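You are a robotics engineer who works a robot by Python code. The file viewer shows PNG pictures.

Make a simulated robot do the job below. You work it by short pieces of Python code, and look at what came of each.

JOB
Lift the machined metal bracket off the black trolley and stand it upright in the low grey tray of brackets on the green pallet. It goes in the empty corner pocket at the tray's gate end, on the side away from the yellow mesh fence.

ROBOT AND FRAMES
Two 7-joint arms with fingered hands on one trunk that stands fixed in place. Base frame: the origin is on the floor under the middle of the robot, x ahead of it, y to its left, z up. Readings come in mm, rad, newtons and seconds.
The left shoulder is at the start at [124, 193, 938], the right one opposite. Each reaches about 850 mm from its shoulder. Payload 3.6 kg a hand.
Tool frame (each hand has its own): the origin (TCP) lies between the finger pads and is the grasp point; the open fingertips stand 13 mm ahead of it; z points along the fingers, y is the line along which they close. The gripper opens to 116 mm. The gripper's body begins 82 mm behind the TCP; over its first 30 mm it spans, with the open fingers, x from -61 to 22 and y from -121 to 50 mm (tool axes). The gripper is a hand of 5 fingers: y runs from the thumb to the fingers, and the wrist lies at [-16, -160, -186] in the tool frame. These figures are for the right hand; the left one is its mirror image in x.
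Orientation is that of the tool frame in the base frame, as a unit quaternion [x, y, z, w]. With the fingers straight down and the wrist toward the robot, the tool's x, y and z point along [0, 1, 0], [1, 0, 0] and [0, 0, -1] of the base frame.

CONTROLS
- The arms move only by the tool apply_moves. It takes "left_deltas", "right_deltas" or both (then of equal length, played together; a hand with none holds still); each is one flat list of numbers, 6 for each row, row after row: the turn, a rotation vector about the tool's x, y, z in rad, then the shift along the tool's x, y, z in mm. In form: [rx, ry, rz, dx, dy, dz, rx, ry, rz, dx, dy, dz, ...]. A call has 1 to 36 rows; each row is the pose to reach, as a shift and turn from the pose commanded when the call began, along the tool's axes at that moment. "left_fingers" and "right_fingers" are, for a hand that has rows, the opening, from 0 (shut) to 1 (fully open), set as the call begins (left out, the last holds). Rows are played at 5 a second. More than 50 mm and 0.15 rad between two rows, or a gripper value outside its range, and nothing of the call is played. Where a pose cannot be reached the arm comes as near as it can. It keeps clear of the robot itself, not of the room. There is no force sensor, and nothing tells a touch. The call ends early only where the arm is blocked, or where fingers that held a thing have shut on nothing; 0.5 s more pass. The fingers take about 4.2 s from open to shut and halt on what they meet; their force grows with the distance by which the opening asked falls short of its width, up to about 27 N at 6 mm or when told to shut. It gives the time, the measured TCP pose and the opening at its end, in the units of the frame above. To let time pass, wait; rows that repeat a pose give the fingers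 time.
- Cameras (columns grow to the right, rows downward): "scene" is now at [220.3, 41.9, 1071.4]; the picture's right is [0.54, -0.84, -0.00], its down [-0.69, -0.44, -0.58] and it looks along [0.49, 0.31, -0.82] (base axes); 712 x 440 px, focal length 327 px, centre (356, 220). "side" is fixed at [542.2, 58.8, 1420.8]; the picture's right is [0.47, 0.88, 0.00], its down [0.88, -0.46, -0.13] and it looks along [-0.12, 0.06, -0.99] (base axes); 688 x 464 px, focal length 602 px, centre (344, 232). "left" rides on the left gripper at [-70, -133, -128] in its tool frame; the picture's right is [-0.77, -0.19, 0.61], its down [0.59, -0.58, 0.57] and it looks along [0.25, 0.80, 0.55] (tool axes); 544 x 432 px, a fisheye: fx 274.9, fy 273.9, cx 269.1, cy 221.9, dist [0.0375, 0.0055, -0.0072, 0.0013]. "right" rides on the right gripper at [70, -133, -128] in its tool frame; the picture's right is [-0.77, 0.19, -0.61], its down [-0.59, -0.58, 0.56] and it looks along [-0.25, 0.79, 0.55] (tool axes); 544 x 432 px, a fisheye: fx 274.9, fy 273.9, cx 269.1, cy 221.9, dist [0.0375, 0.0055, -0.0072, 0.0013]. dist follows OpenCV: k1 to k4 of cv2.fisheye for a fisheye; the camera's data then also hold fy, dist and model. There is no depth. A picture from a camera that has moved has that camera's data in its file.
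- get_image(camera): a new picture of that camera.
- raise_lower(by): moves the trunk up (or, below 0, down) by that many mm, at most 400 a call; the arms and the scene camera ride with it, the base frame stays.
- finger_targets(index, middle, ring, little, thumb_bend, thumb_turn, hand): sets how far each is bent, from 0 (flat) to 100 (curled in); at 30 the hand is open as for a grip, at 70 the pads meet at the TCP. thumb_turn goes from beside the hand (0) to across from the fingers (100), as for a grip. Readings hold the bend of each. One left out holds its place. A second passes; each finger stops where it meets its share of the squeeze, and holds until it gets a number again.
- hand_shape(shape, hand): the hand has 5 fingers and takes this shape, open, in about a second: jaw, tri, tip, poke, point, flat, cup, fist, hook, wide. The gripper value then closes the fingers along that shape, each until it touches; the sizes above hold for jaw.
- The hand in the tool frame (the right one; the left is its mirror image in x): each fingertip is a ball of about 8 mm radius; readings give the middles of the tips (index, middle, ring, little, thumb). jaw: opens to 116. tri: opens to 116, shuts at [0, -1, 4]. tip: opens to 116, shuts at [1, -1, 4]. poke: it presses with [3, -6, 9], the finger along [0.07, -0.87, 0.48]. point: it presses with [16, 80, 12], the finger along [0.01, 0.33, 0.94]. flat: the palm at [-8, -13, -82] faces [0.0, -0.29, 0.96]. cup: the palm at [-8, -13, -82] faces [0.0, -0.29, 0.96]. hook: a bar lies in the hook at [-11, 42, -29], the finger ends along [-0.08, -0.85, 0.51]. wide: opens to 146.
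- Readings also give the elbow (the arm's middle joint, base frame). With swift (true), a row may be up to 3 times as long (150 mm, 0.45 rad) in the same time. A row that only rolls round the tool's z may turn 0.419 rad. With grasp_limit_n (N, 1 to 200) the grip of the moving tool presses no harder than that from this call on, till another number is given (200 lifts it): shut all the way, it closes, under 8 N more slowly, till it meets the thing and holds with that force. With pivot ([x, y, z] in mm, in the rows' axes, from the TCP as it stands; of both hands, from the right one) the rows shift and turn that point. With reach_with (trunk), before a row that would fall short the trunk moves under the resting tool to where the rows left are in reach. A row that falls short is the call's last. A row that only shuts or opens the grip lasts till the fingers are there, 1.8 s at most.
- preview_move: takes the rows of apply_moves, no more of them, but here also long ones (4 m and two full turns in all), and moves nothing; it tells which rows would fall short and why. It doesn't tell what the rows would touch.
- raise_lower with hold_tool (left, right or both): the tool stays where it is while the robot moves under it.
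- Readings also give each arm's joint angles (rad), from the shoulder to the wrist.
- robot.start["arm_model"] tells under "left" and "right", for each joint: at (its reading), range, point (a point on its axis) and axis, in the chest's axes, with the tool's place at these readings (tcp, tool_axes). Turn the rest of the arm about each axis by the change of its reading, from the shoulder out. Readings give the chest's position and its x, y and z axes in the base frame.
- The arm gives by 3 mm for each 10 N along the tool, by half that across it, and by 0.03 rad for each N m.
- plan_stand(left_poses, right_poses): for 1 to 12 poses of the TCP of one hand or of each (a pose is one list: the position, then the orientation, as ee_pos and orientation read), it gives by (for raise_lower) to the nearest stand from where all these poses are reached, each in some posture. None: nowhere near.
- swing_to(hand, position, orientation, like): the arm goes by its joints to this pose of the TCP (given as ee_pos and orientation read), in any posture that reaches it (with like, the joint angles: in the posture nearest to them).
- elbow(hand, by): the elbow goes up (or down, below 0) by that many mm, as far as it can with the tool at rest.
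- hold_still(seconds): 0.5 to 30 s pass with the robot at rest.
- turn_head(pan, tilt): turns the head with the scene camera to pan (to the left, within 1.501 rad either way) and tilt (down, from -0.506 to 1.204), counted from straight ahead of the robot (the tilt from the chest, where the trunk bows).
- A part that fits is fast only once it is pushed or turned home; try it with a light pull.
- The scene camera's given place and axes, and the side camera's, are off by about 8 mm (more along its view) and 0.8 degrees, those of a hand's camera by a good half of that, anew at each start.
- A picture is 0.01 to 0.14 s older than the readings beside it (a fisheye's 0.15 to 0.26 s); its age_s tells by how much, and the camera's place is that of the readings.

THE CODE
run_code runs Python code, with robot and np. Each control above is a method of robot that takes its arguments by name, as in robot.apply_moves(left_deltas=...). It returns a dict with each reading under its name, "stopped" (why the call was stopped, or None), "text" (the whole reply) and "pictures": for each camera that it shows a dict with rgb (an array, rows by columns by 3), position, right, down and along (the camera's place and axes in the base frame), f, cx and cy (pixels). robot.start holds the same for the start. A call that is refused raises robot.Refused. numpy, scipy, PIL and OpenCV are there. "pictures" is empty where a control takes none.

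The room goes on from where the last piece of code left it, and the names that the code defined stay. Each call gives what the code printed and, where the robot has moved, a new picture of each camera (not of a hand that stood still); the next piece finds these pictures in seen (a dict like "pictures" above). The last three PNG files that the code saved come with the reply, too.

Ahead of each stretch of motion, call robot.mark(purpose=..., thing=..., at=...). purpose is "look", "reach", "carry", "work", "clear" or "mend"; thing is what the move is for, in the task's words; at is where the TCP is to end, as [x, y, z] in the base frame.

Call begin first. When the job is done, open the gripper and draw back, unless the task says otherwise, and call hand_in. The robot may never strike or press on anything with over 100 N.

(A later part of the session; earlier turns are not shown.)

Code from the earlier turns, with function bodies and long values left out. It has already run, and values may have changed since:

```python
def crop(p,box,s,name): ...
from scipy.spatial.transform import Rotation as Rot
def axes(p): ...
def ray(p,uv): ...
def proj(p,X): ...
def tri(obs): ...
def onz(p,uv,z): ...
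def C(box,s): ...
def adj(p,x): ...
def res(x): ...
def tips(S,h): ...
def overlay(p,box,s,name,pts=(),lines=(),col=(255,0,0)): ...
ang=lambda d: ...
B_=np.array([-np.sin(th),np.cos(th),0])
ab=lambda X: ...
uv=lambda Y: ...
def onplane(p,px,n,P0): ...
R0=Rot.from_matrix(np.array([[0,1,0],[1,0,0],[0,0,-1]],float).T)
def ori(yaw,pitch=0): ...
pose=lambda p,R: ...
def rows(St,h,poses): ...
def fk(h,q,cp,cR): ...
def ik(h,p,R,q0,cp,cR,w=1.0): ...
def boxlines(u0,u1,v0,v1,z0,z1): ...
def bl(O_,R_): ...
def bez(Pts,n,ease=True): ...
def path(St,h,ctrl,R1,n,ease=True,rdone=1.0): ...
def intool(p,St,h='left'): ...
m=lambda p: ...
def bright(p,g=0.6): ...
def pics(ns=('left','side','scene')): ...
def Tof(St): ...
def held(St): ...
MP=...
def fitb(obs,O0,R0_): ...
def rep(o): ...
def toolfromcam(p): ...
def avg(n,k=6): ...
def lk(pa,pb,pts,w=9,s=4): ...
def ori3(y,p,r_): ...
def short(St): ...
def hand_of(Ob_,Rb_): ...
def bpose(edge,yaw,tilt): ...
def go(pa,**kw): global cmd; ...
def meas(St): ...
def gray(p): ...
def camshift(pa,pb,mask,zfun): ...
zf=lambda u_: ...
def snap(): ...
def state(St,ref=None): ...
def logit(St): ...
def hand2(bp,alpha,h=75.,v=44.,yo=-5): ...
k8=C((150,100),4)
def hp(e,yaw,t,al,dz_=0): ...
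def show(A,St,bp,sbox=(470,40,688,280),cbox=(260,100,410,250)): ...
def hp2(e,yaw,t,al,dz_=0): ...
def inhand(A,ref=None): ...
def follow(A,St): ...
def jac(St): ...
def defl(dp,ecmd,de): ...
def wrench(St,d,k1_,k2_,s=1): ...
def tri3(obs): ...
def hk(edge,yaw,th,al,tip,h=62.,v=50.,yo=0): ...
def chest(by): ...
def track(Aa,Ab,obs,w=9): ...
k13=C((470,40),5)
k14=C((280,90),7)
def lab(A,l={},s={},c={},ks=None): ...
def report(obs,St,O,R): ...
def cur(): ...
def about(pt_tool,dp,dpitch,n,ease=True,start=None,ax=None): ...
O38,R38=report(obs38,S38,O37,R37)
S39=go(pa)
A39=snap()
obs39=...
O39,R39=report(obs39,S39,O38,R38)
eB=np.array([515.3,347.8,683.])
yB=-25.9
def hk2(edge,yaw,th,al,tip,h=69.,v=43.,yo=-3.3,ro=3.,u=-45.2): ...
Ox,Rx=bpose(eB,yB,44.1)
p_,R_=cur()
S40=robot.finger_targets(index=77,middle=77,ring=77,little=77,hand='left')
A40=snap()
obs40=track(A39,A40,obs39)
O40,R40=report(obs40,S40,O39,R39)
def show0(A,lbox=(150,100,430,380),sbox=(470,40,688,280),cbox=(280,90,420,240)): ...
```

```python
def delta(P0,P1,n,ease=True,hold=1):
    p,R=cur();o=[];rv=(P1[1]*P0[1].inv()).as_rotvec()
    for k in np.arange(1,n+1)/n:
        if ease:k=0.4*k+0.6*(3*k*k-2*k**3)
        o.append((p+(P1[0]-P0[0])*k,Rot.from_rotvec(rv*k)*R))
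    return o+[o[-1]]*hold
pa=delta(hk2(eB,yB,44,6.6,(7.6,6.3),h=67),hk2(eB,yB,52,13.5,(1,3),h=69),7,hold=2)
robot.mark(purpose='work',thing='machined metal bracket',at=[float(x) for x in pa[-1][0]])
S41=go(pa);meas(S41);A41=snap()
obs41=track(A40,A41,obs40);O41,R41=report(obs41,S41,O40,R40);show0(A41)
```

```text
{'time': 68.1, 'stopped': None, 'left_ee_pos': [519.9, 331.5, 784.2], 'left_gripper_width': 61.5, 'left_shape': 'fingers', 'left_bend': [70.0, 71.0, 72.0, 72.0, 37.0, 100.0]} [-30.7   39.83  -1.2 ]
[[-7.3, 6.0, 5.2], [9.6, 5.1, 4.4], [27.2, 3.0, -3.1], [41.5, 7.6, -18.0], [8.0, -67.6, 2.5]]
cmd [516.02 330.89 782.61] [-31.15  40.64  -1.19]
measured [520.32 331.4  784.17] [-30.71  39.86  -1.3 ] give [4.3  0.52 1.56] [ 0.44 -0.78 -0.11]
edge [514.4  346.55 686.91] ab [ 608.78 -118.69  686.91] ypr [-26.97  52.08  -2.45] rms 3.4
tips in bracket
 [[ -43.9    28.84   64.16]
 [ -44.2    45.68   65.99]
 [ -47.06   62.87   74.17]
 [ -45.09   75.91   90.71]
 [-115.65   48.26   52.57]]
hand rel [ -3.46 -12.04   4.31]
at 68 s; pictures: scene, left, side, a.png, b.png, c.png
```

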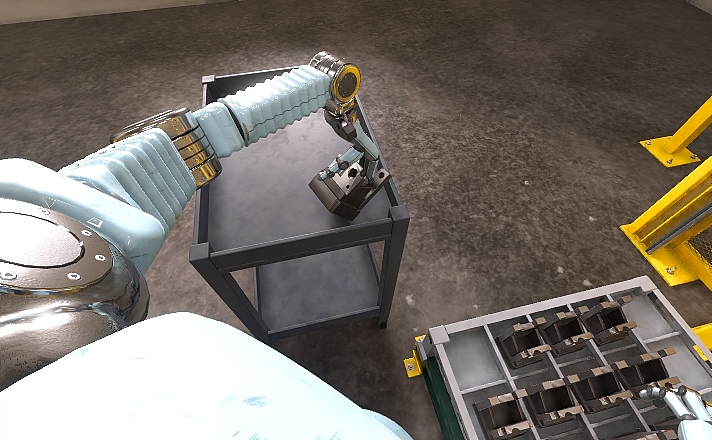

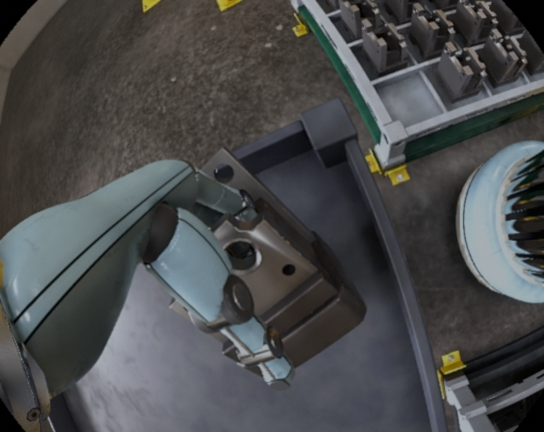

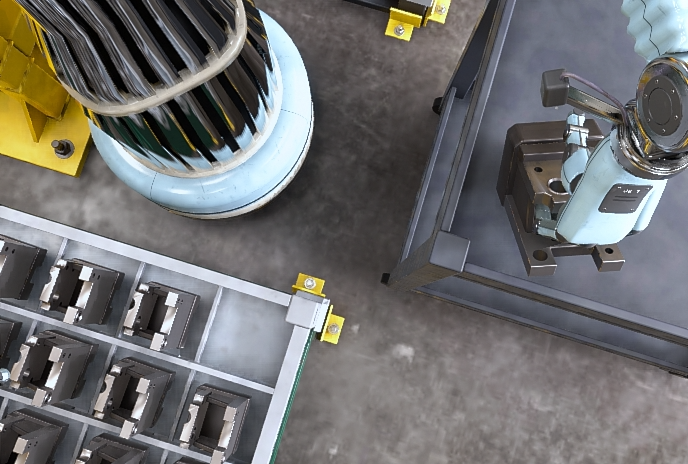

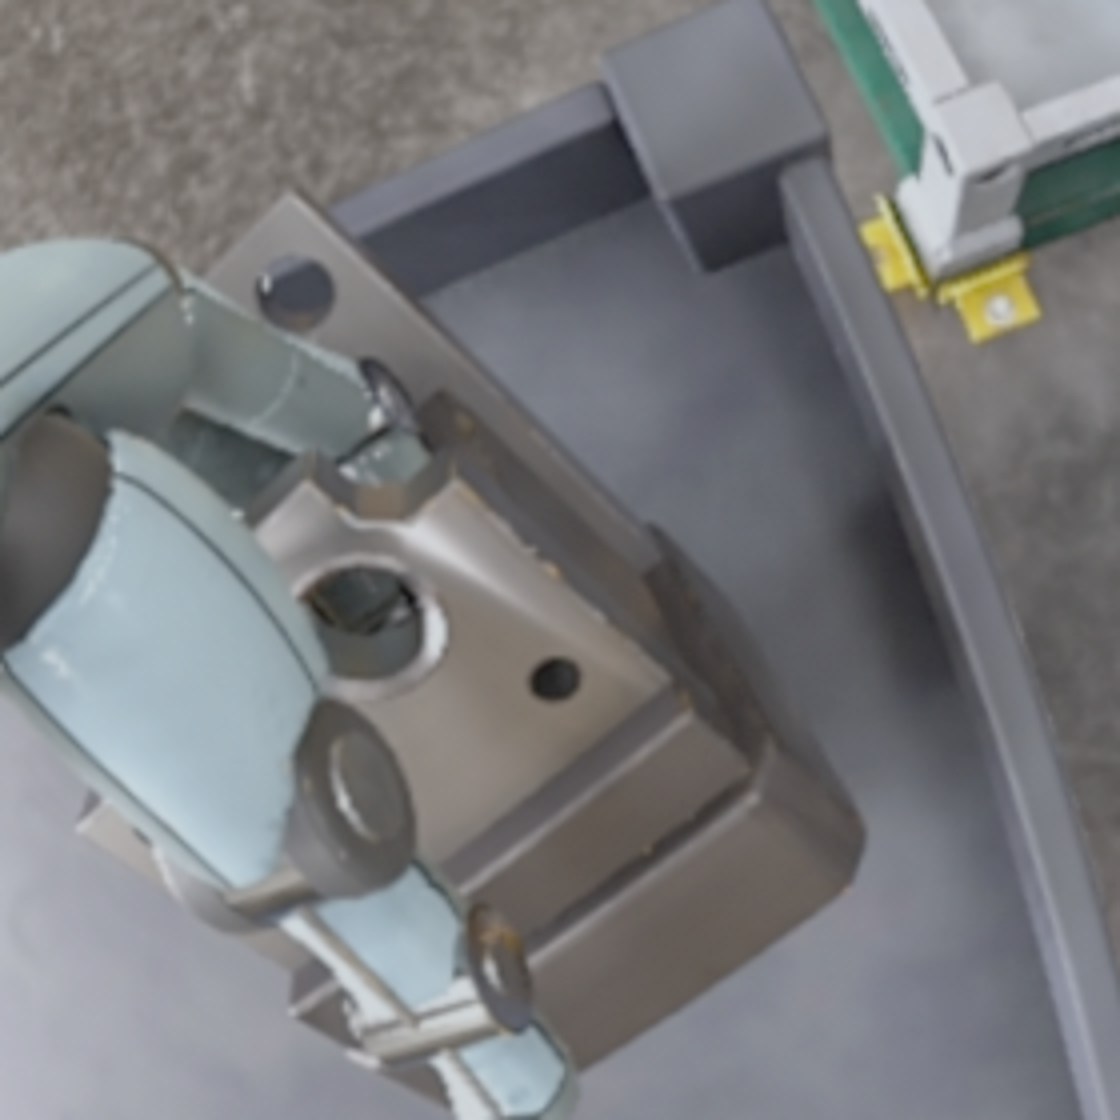

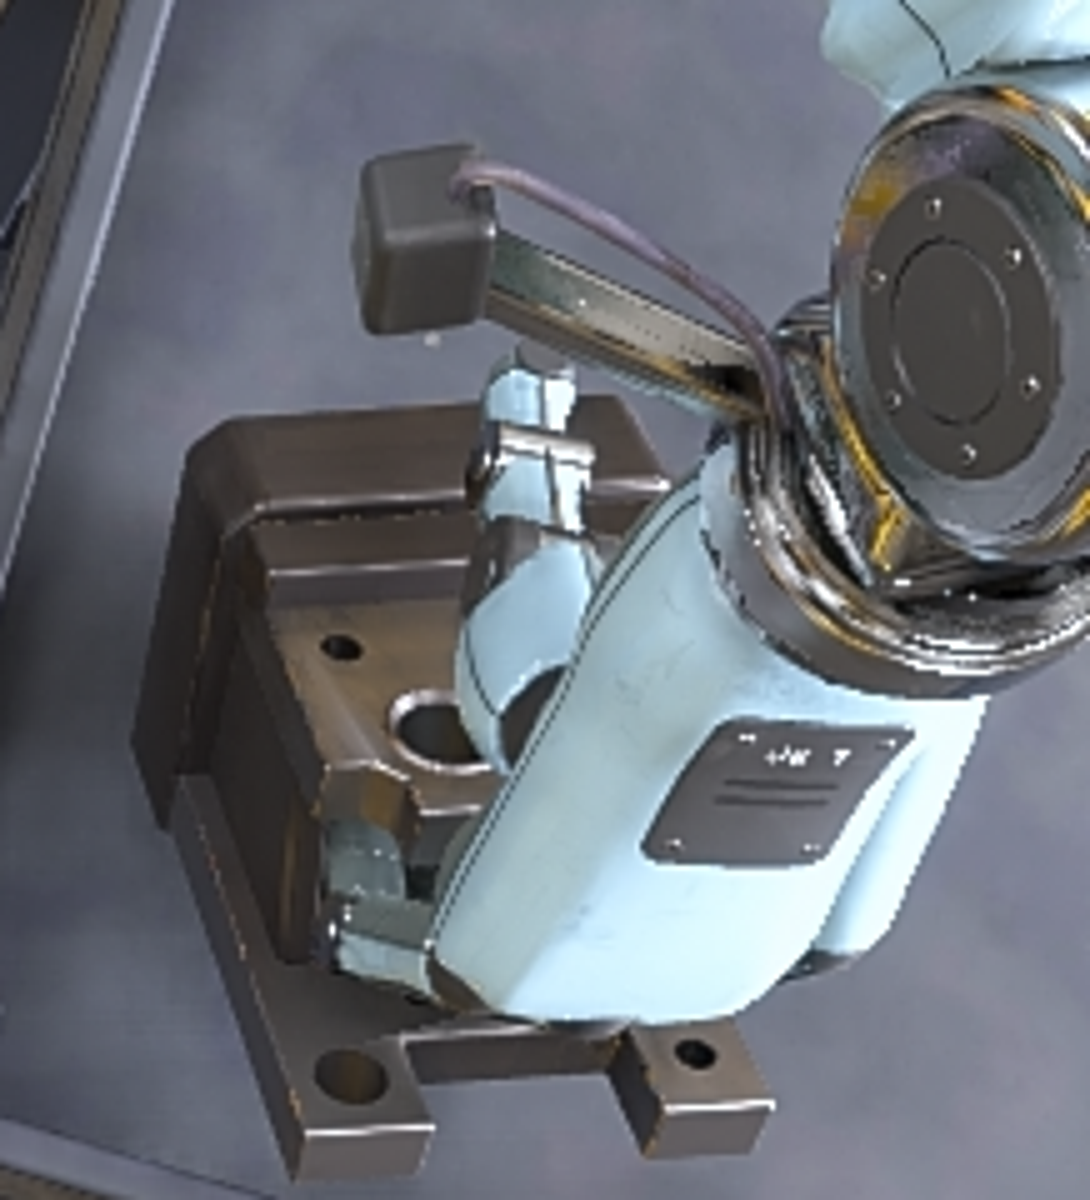

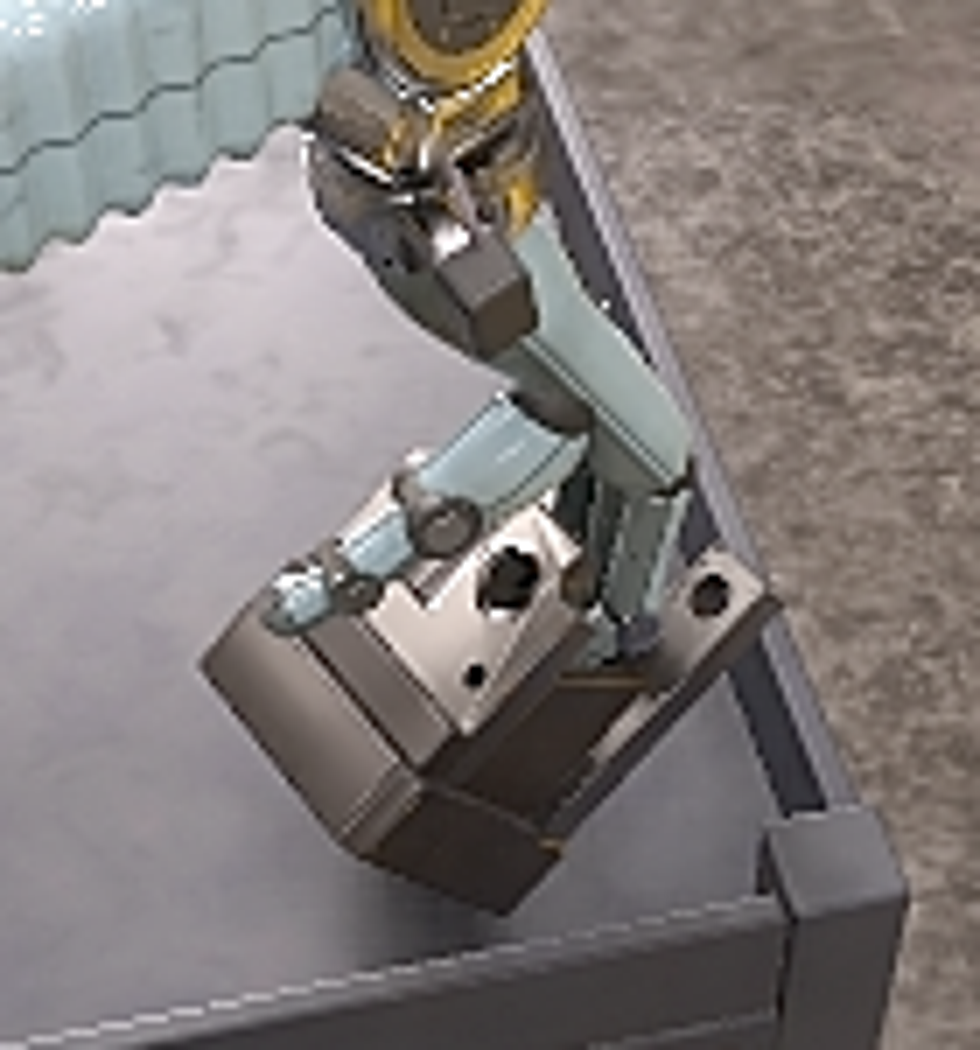

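```python
obs41=lab(A41,dict(h1=(555,679),he=(297,293),bigFO=(290,198),shF=(305,482),stepF=(452,480),step2F=(80,828)),dict(h1=(342,647),he=(351,1076),bigFO=(304,1133),bigFI=(434,1126),bigBO=(295,1180),smBI=(649,1158),smBO=(757,1152),smFI=(664,1110),smFO=(773,1104),stepF=(326,768),shF=(424,811)),dict(h1=(475,675),he=(710,594)))
O41,R41=report(obs41,S41,O40,R40)
X,e=tri3([(A41['side'],k13(694,1053))]+[]) if False else (onplane(A41['side'],k13(694,1053),R41.apply([1,0,0]),O41),0)
MP['he2']=tuple(R41.inv().apply(X-O41));print(MP['he2'])
for n,o in dict(PIP=[(A41['left'],k8(385,398)),(A41['side'],k13(330,928)),(A41['scene'],k14(630,635))],TMCP=[(A41['left'],k8(368,790)),(A41['scene'],k14(445,522))]).items():
    X,e=tri3(o);print(n,R41.inv().apply(X-O41),e)
for th in (60,66,72):
  for al in (12,16):
    p,R=hk2(eB+35*B_,yB,th,al,(5,4.4),h=68);q,e=ik('left',p,R,np.array(S41['left_joint angles']),*chest(0));print(th,al,p,q,round(e,1))
```

```text
edge [512.7 348.3 686.1] ab [ 608.82 -116.25  686.1 ] ypr [-26.27  53.78  -2.11] rms 0.93
tips in bracket
 [[ -45.24   28.24   64.5 ]
 [ -45.44   45.08   66.39]
 [ -48.39   62.26   74.54]
 [ -46.8    75.23   91.19]
 [-116.44   48.32   50.88]]
hand rel [ -4.03 -13.71   4.65]
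(np.float64(-2.0150844347489437e-14), np.float64(87.94166376729497), np.float64(132.02421341603286))
PIP [-22.28  11.83 110.56] 1.278817933602117
TMCP [-113.52   25.59  101.21] 0.10529904435980125
60 12 [507.54 347.65 779.38] [ 0.78  0.85 -0.63  1.11  1.09 -1.48 -0.3 ] 0.0
60 16 [507.15 347.85 779.33] [ 0.72  0.89 -0.59  1.19  1.1  -1.43 -0.28] 0.0
66 12 [516.48 343.31 776.12] [ 0.9   0.75 -0.69  0.89  1.05 -1.53 -0.36] 0.0
66 16 [516.08 343.52 776.12] [ 0.84  0.8  -0.65  1.    1.07 -1.49 -0.33] 0.0
72 12 [525.05 339.15 771.83] [ 1.05  0.6  -0.74  0.52  1.   -1.53 -0.48] 0.0
72 16 [524.66 339.35 771.88] [ 0.97  0.68 -0.71  0.73  1.03 -1.52 -0.41] 0.0
at 68 s; pictures: none, as the robot has not moved
```

```python
S42=robot.finger_targets(index=78,middle=78,ring=78,little=76,hand='left');short(S42);meas(S42);A42=snap()
obs42=track(A41,A42,obs41);O42,R42=report(obs42,S42,O41,R41);show0(A42)
```

```text
{'time': 69.4, 'stopped': None, 'left_ee_pos': [516.4, 328.6, 776.3], 'left_gripper_width': 52.2, 'left_shape': 'fingers', 'left_bend': [73.0, 74.0, 74.0, 74.0, 37.0, 100.0]} [-31.49  40.13  -2.02]
[[-5.9, -2.1, 0.8], [11.9, -3.7, 1.0], [27.7, -3.3, -5.9], [41.4, 1.2, -19.3], [6.9, -68.1, 2.9]]
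measured [515.62 328.88 776.74] [-31.44  40.26  -2.05] give [-0.4  -2.01 -5.87] [-0.29 -0.39 -0.86]
edge [500.45 350.16 684.17] ab [ 601.47 -106.27  684.17] ypr [-26.96  57.07  -1.59] rms 0.85
tips in bracket
 [[ -47.38   30.37   68.13]
 [ -47.9    48.23   68.56]
 [ -48.68   63.66   76.22]
 [ -47.55   76.44   91.15]
 [-109.13   47.73   47.91]]
hand rel [ -4.1  -16.72   3.61]
at 69 s; pictures: scene, left, side, a.png, b.png, c.png
```

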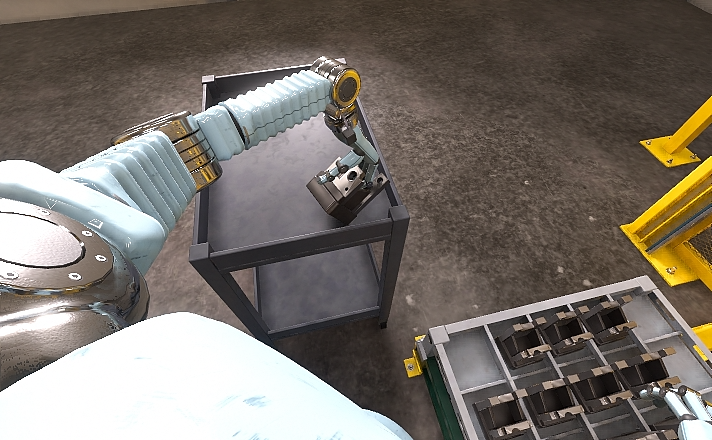

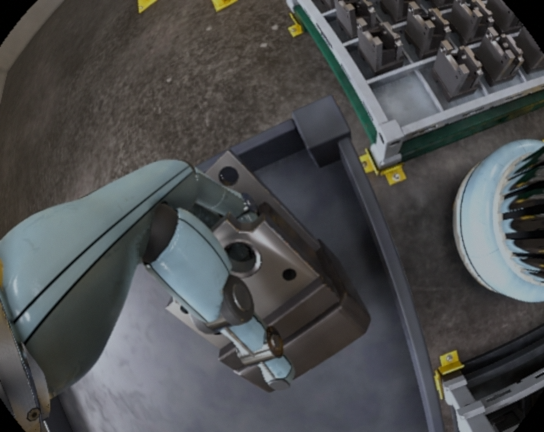

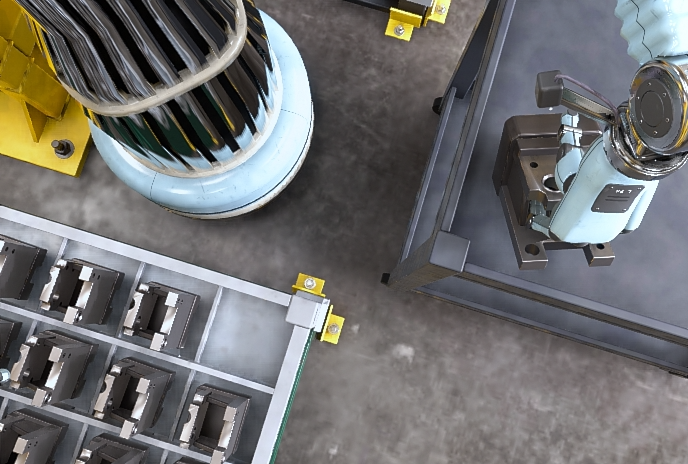

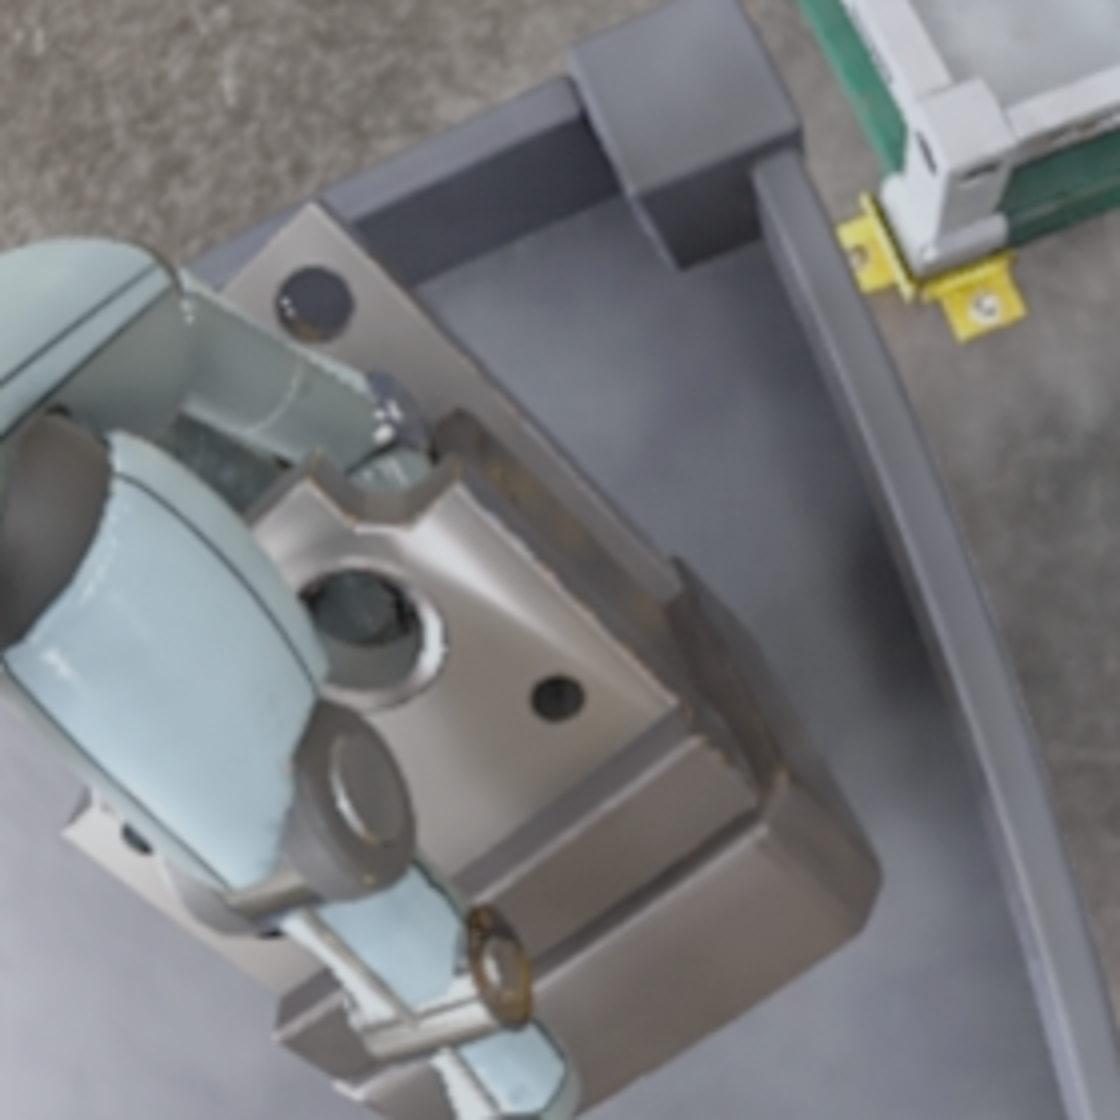

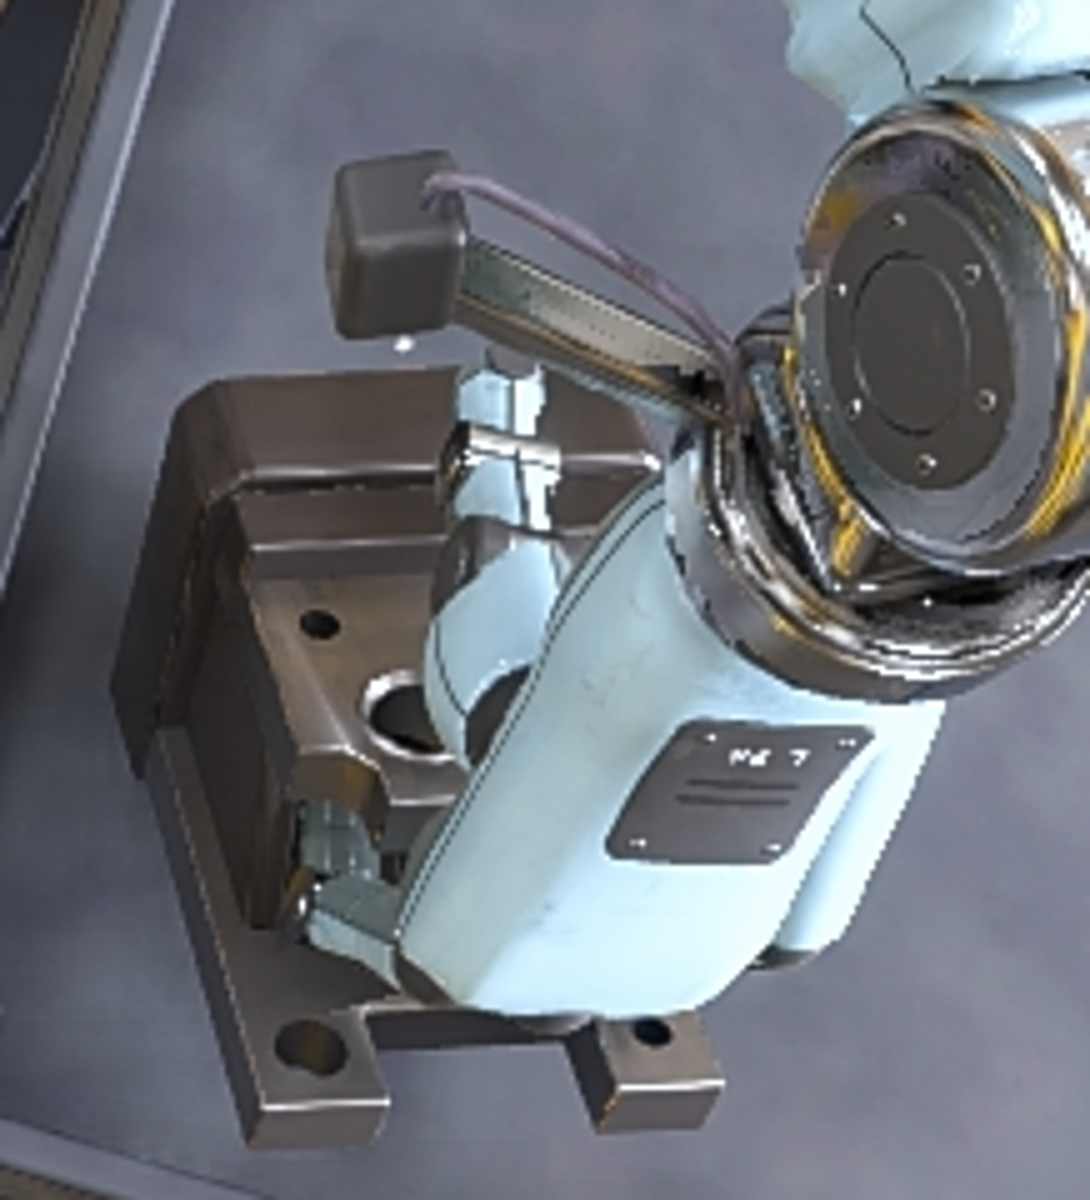

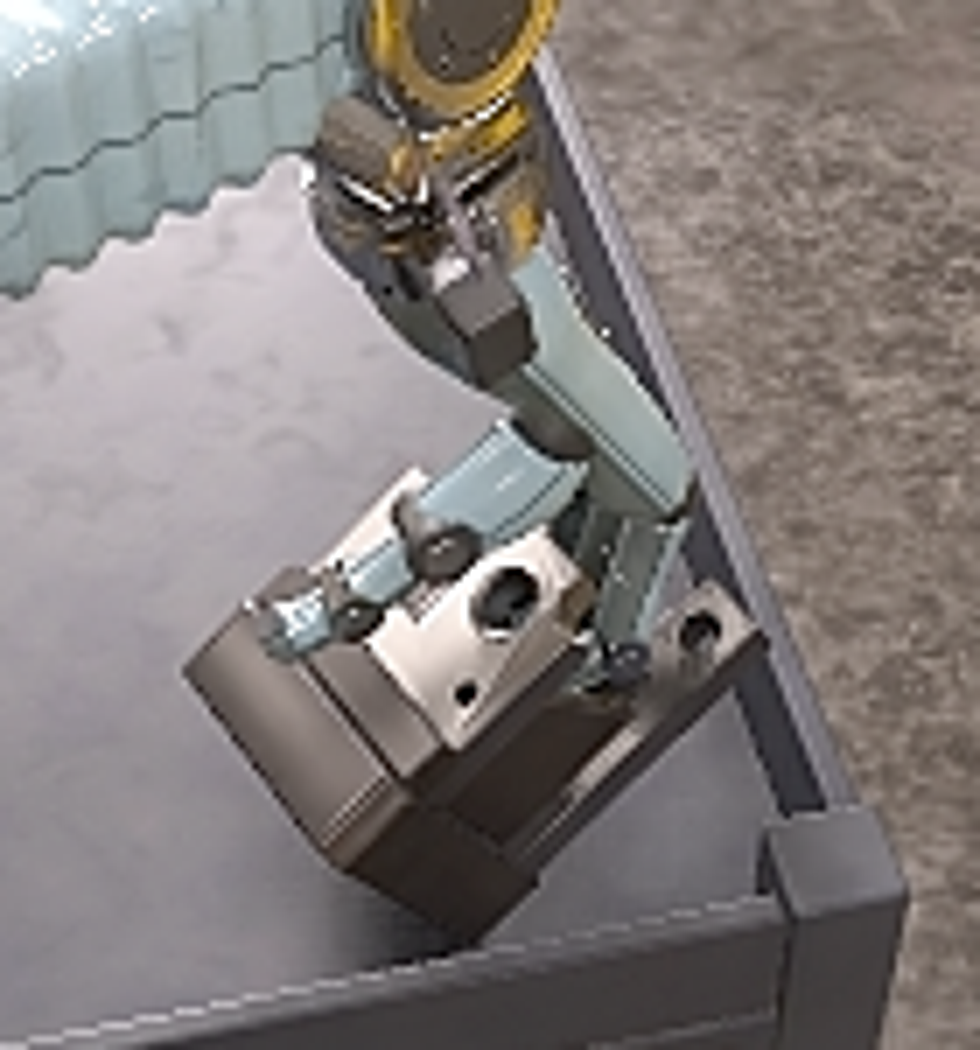

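```python
Vb=Rot.from_euler('Z',-26.5,degrees=True).apply([0,1,0]);Fb=np.cross(Vb,[0,0,1.])
pt=np.array([12,-3.7,1.])
pa=about(pt,5*B_,11.5,10)
pa=[(p+np.array([0,0,1.])*dz,R) for (p,R),dz in zip(pa,[-.3,-.8,-1,-1,-.5,.5,2,4,6,8])]
robot.mark(purpose='carry',thing='machined metal bracket',at=[float(x) for x in pa[-1][0]])
S43=go(pa+[pa[-1]]);meas(S43);A43=snap()
obs43=track(A42,A43,obs42);O43,R43=report(obs43,S43,O42,R42);show0(A43)
```

```text
{'time': 71.9, 'stopped': None, 'left_ee_pos': [509.3, 337.1, 778.9], 'left_gripper_width': 54.1, 'left_shape': 'fingers', 'left_bend': [73.0, 73.0, 74.0, 74.0, 37.0, 100.0]} [-33.2   51.45  -4.44]
[[-8.1, -0.1, 3.3], [11.7, -2.1, 1.7], [29.7, -2.8, -5.4], [39.0, 0.4, -19.5], [6.9, -68.1, 2.9]]
cmd [512.18 334.58 790.11] [-32.24  52.1   -2.7 ]
measured [509.3  336.86 779.22] [-33.23  51.5   -4.54] give [ -2.88   2.29 -10.89] [-0.98 -0.6  -1.84]
edge [473.44 365.91 669.32] ab [593.51 -76.04 669.32] ypr [-42.62  69.06 -14.2 ] rms 10.18
tips in bracket
 [[ -65.72   24.86   76.95]
 [ -68.8    44.54   78.25]
 [ -72.29   62.29   85.15]
 [ -73.94   71.25   99.73]
 [-130.98   38.03   56.51]]
hand rel [  1.6  -18.1    1.23]
at 72 s; pictures: scene, left, side, a.png, b.png, c.png
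```

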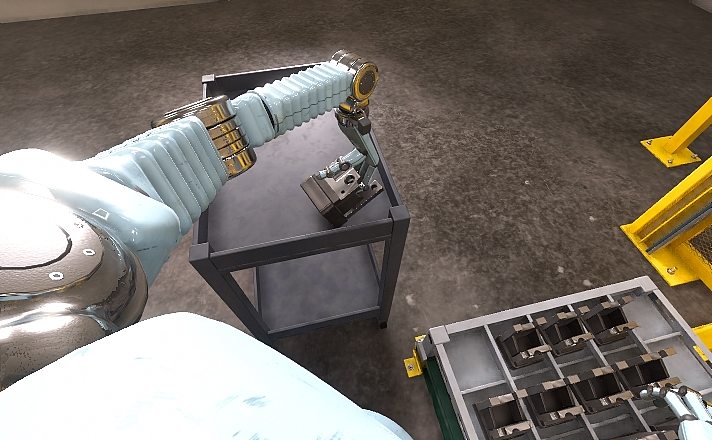

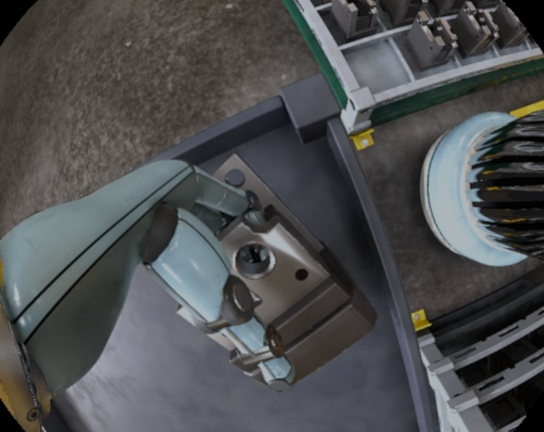

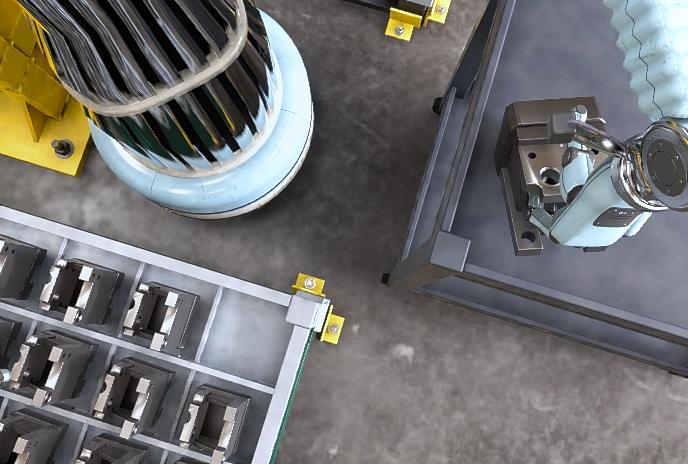

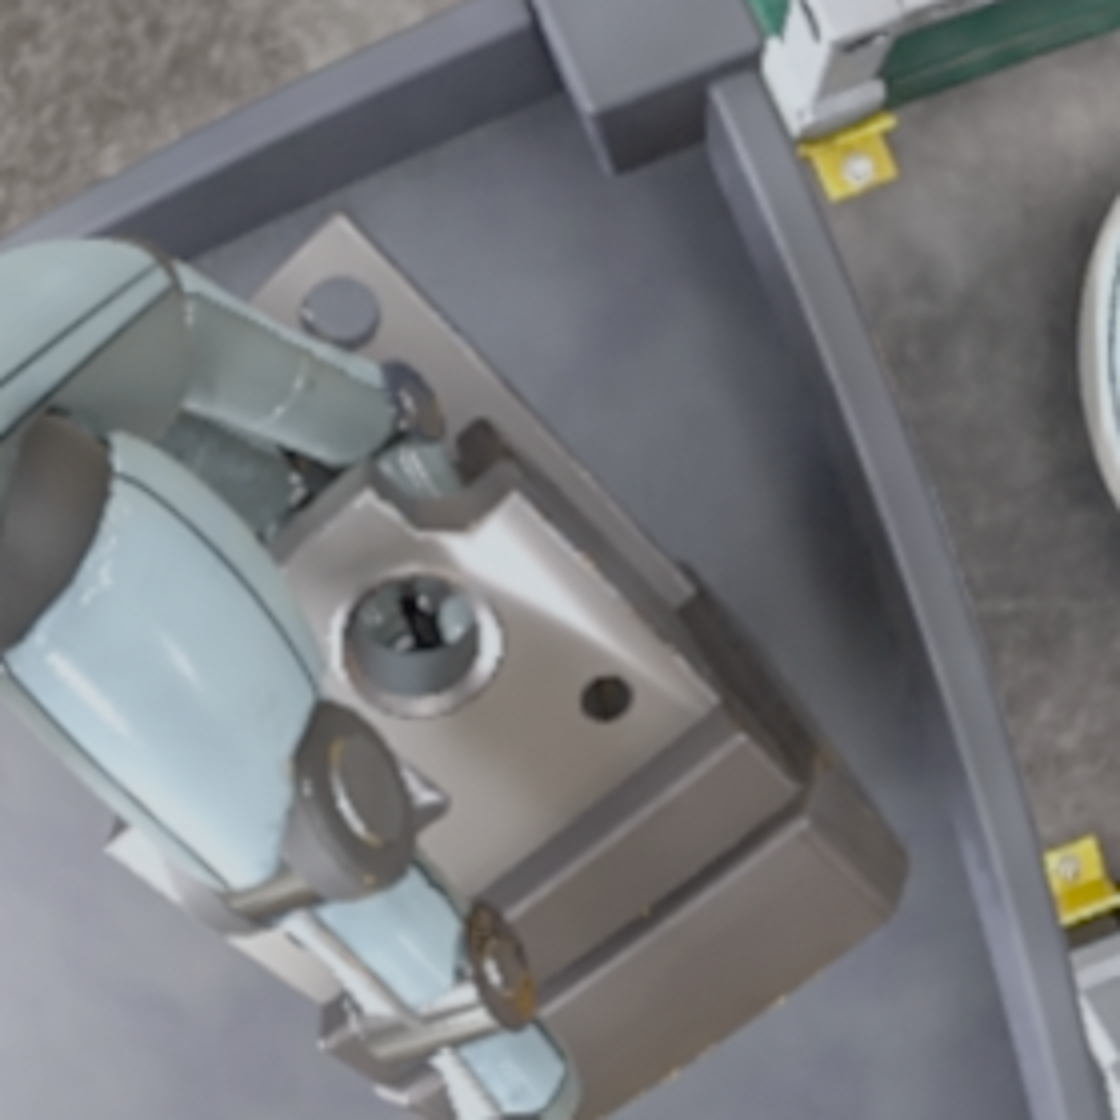

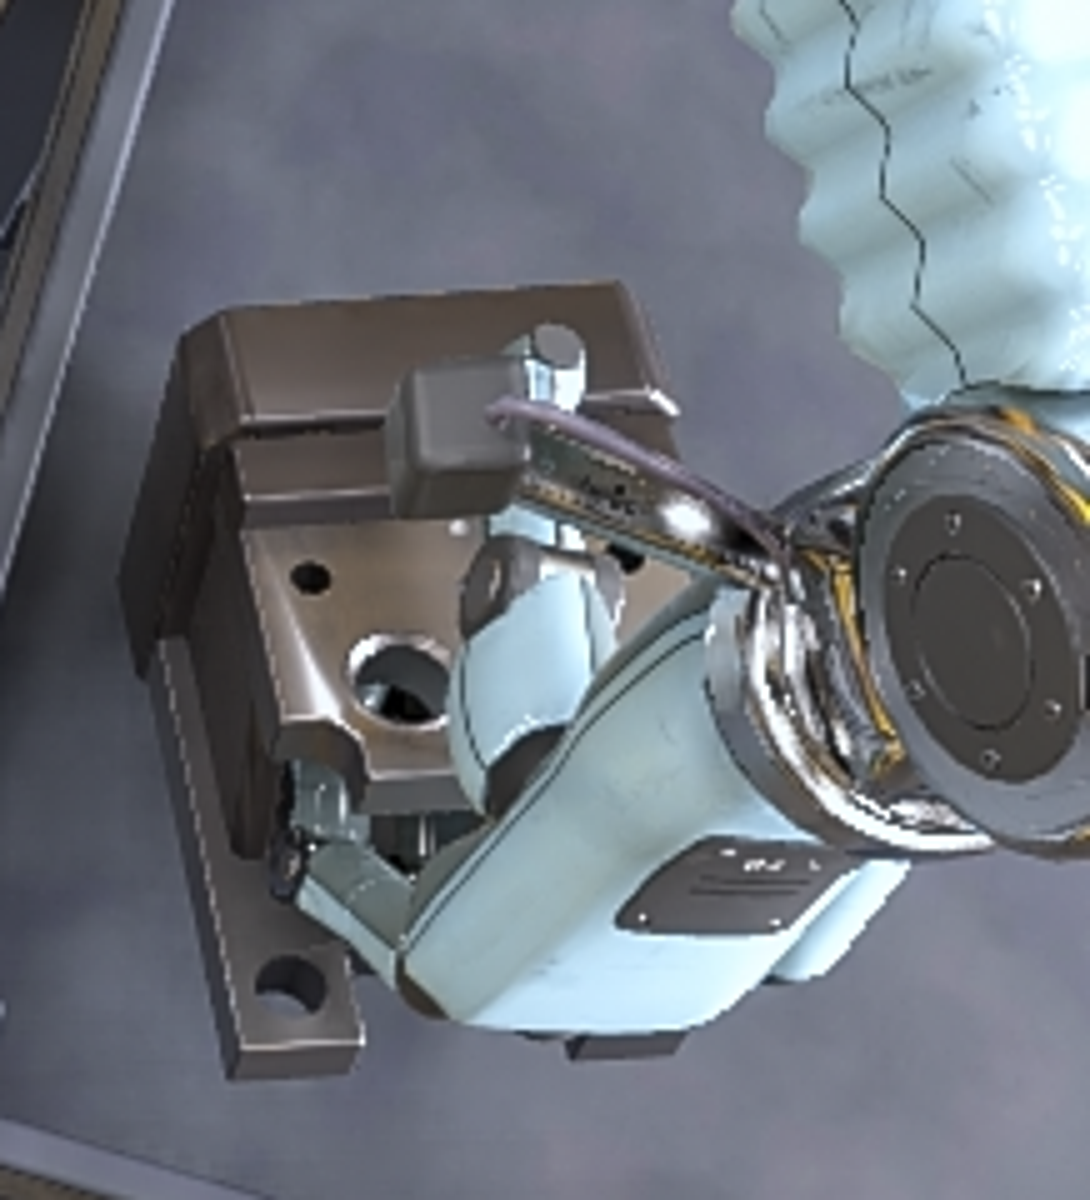

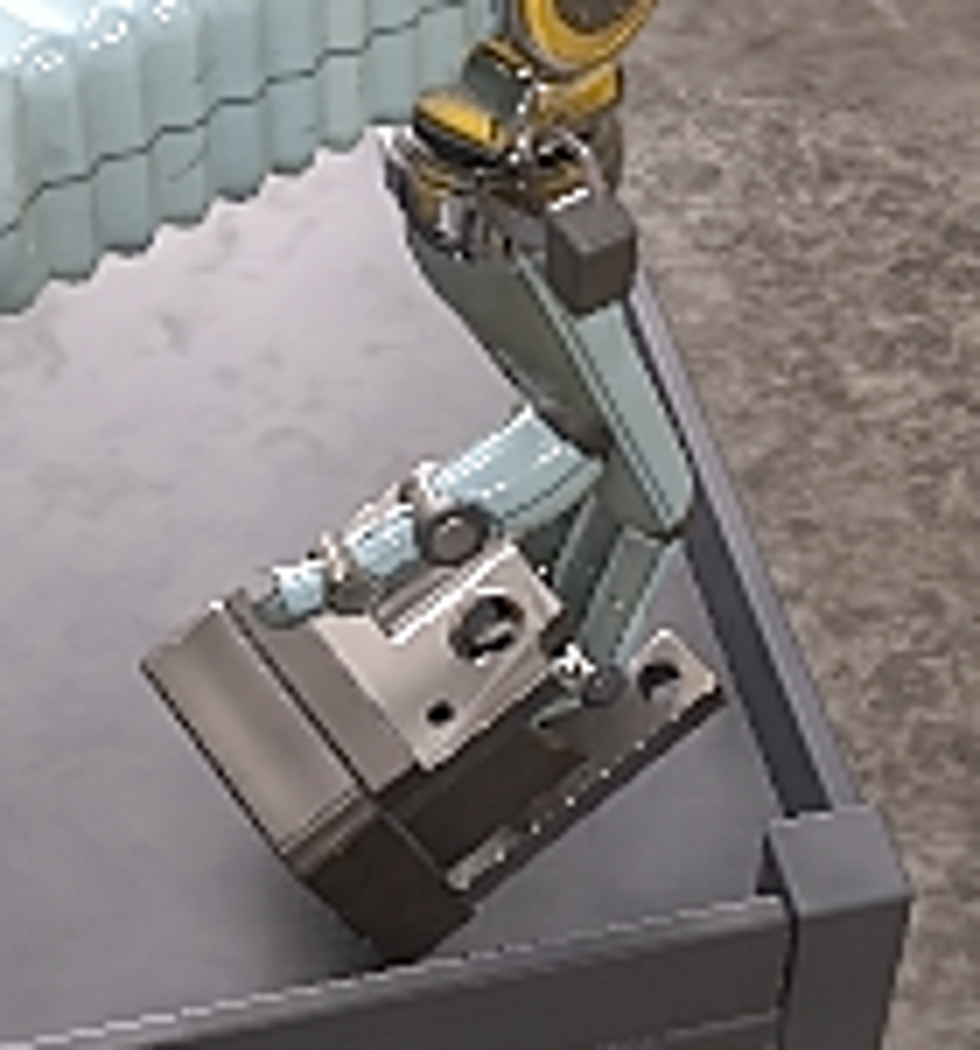

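```python
obs43=lab(A43,dict(h1=(606,698),he=(341,314),bigFO=(338,214),shF=(370,491),stepF=(516,491),step2F=(108,851)),dict(h1=(311,578),h2=(624,556),he=(291,985),bigFO=(237,1050),bigFI=(364,1043),bigBO=(230,1080),smBI=(572,1060),smBO=(675,1056),stepF=(279,722),shF=(367,780)),dict(h1=(440,713),he=(659,682)))
O43,R43=report(obs43,S43,O42,R42)
print(O43+R43.apply([[19,0,0],[19,100,0]]))
show(A43,S43,(O43,R43),cbox=(280,90,420,240))
```

```text
edge [476.03 367.81 685.64] ab [596.68 -76.52 685.64] ypr [-21.79  66.53   3.67] rms 1.38
tips in bracket
 [[ -49.74   30.75   73.25]
 [ -50.11   50.62   75.15]
 [ -50.84   68.47   82.62]
 [ -50.5    77.13   97.46]
 [-113.68   52.94   56.87]]
hand rel [ -6.36 -14.85   2.6 ]
[[454.78 322.56 684.37]
 [497.27 413.05 686.92]]
at 72 s; pictures: a.png, b.png, c.png
```

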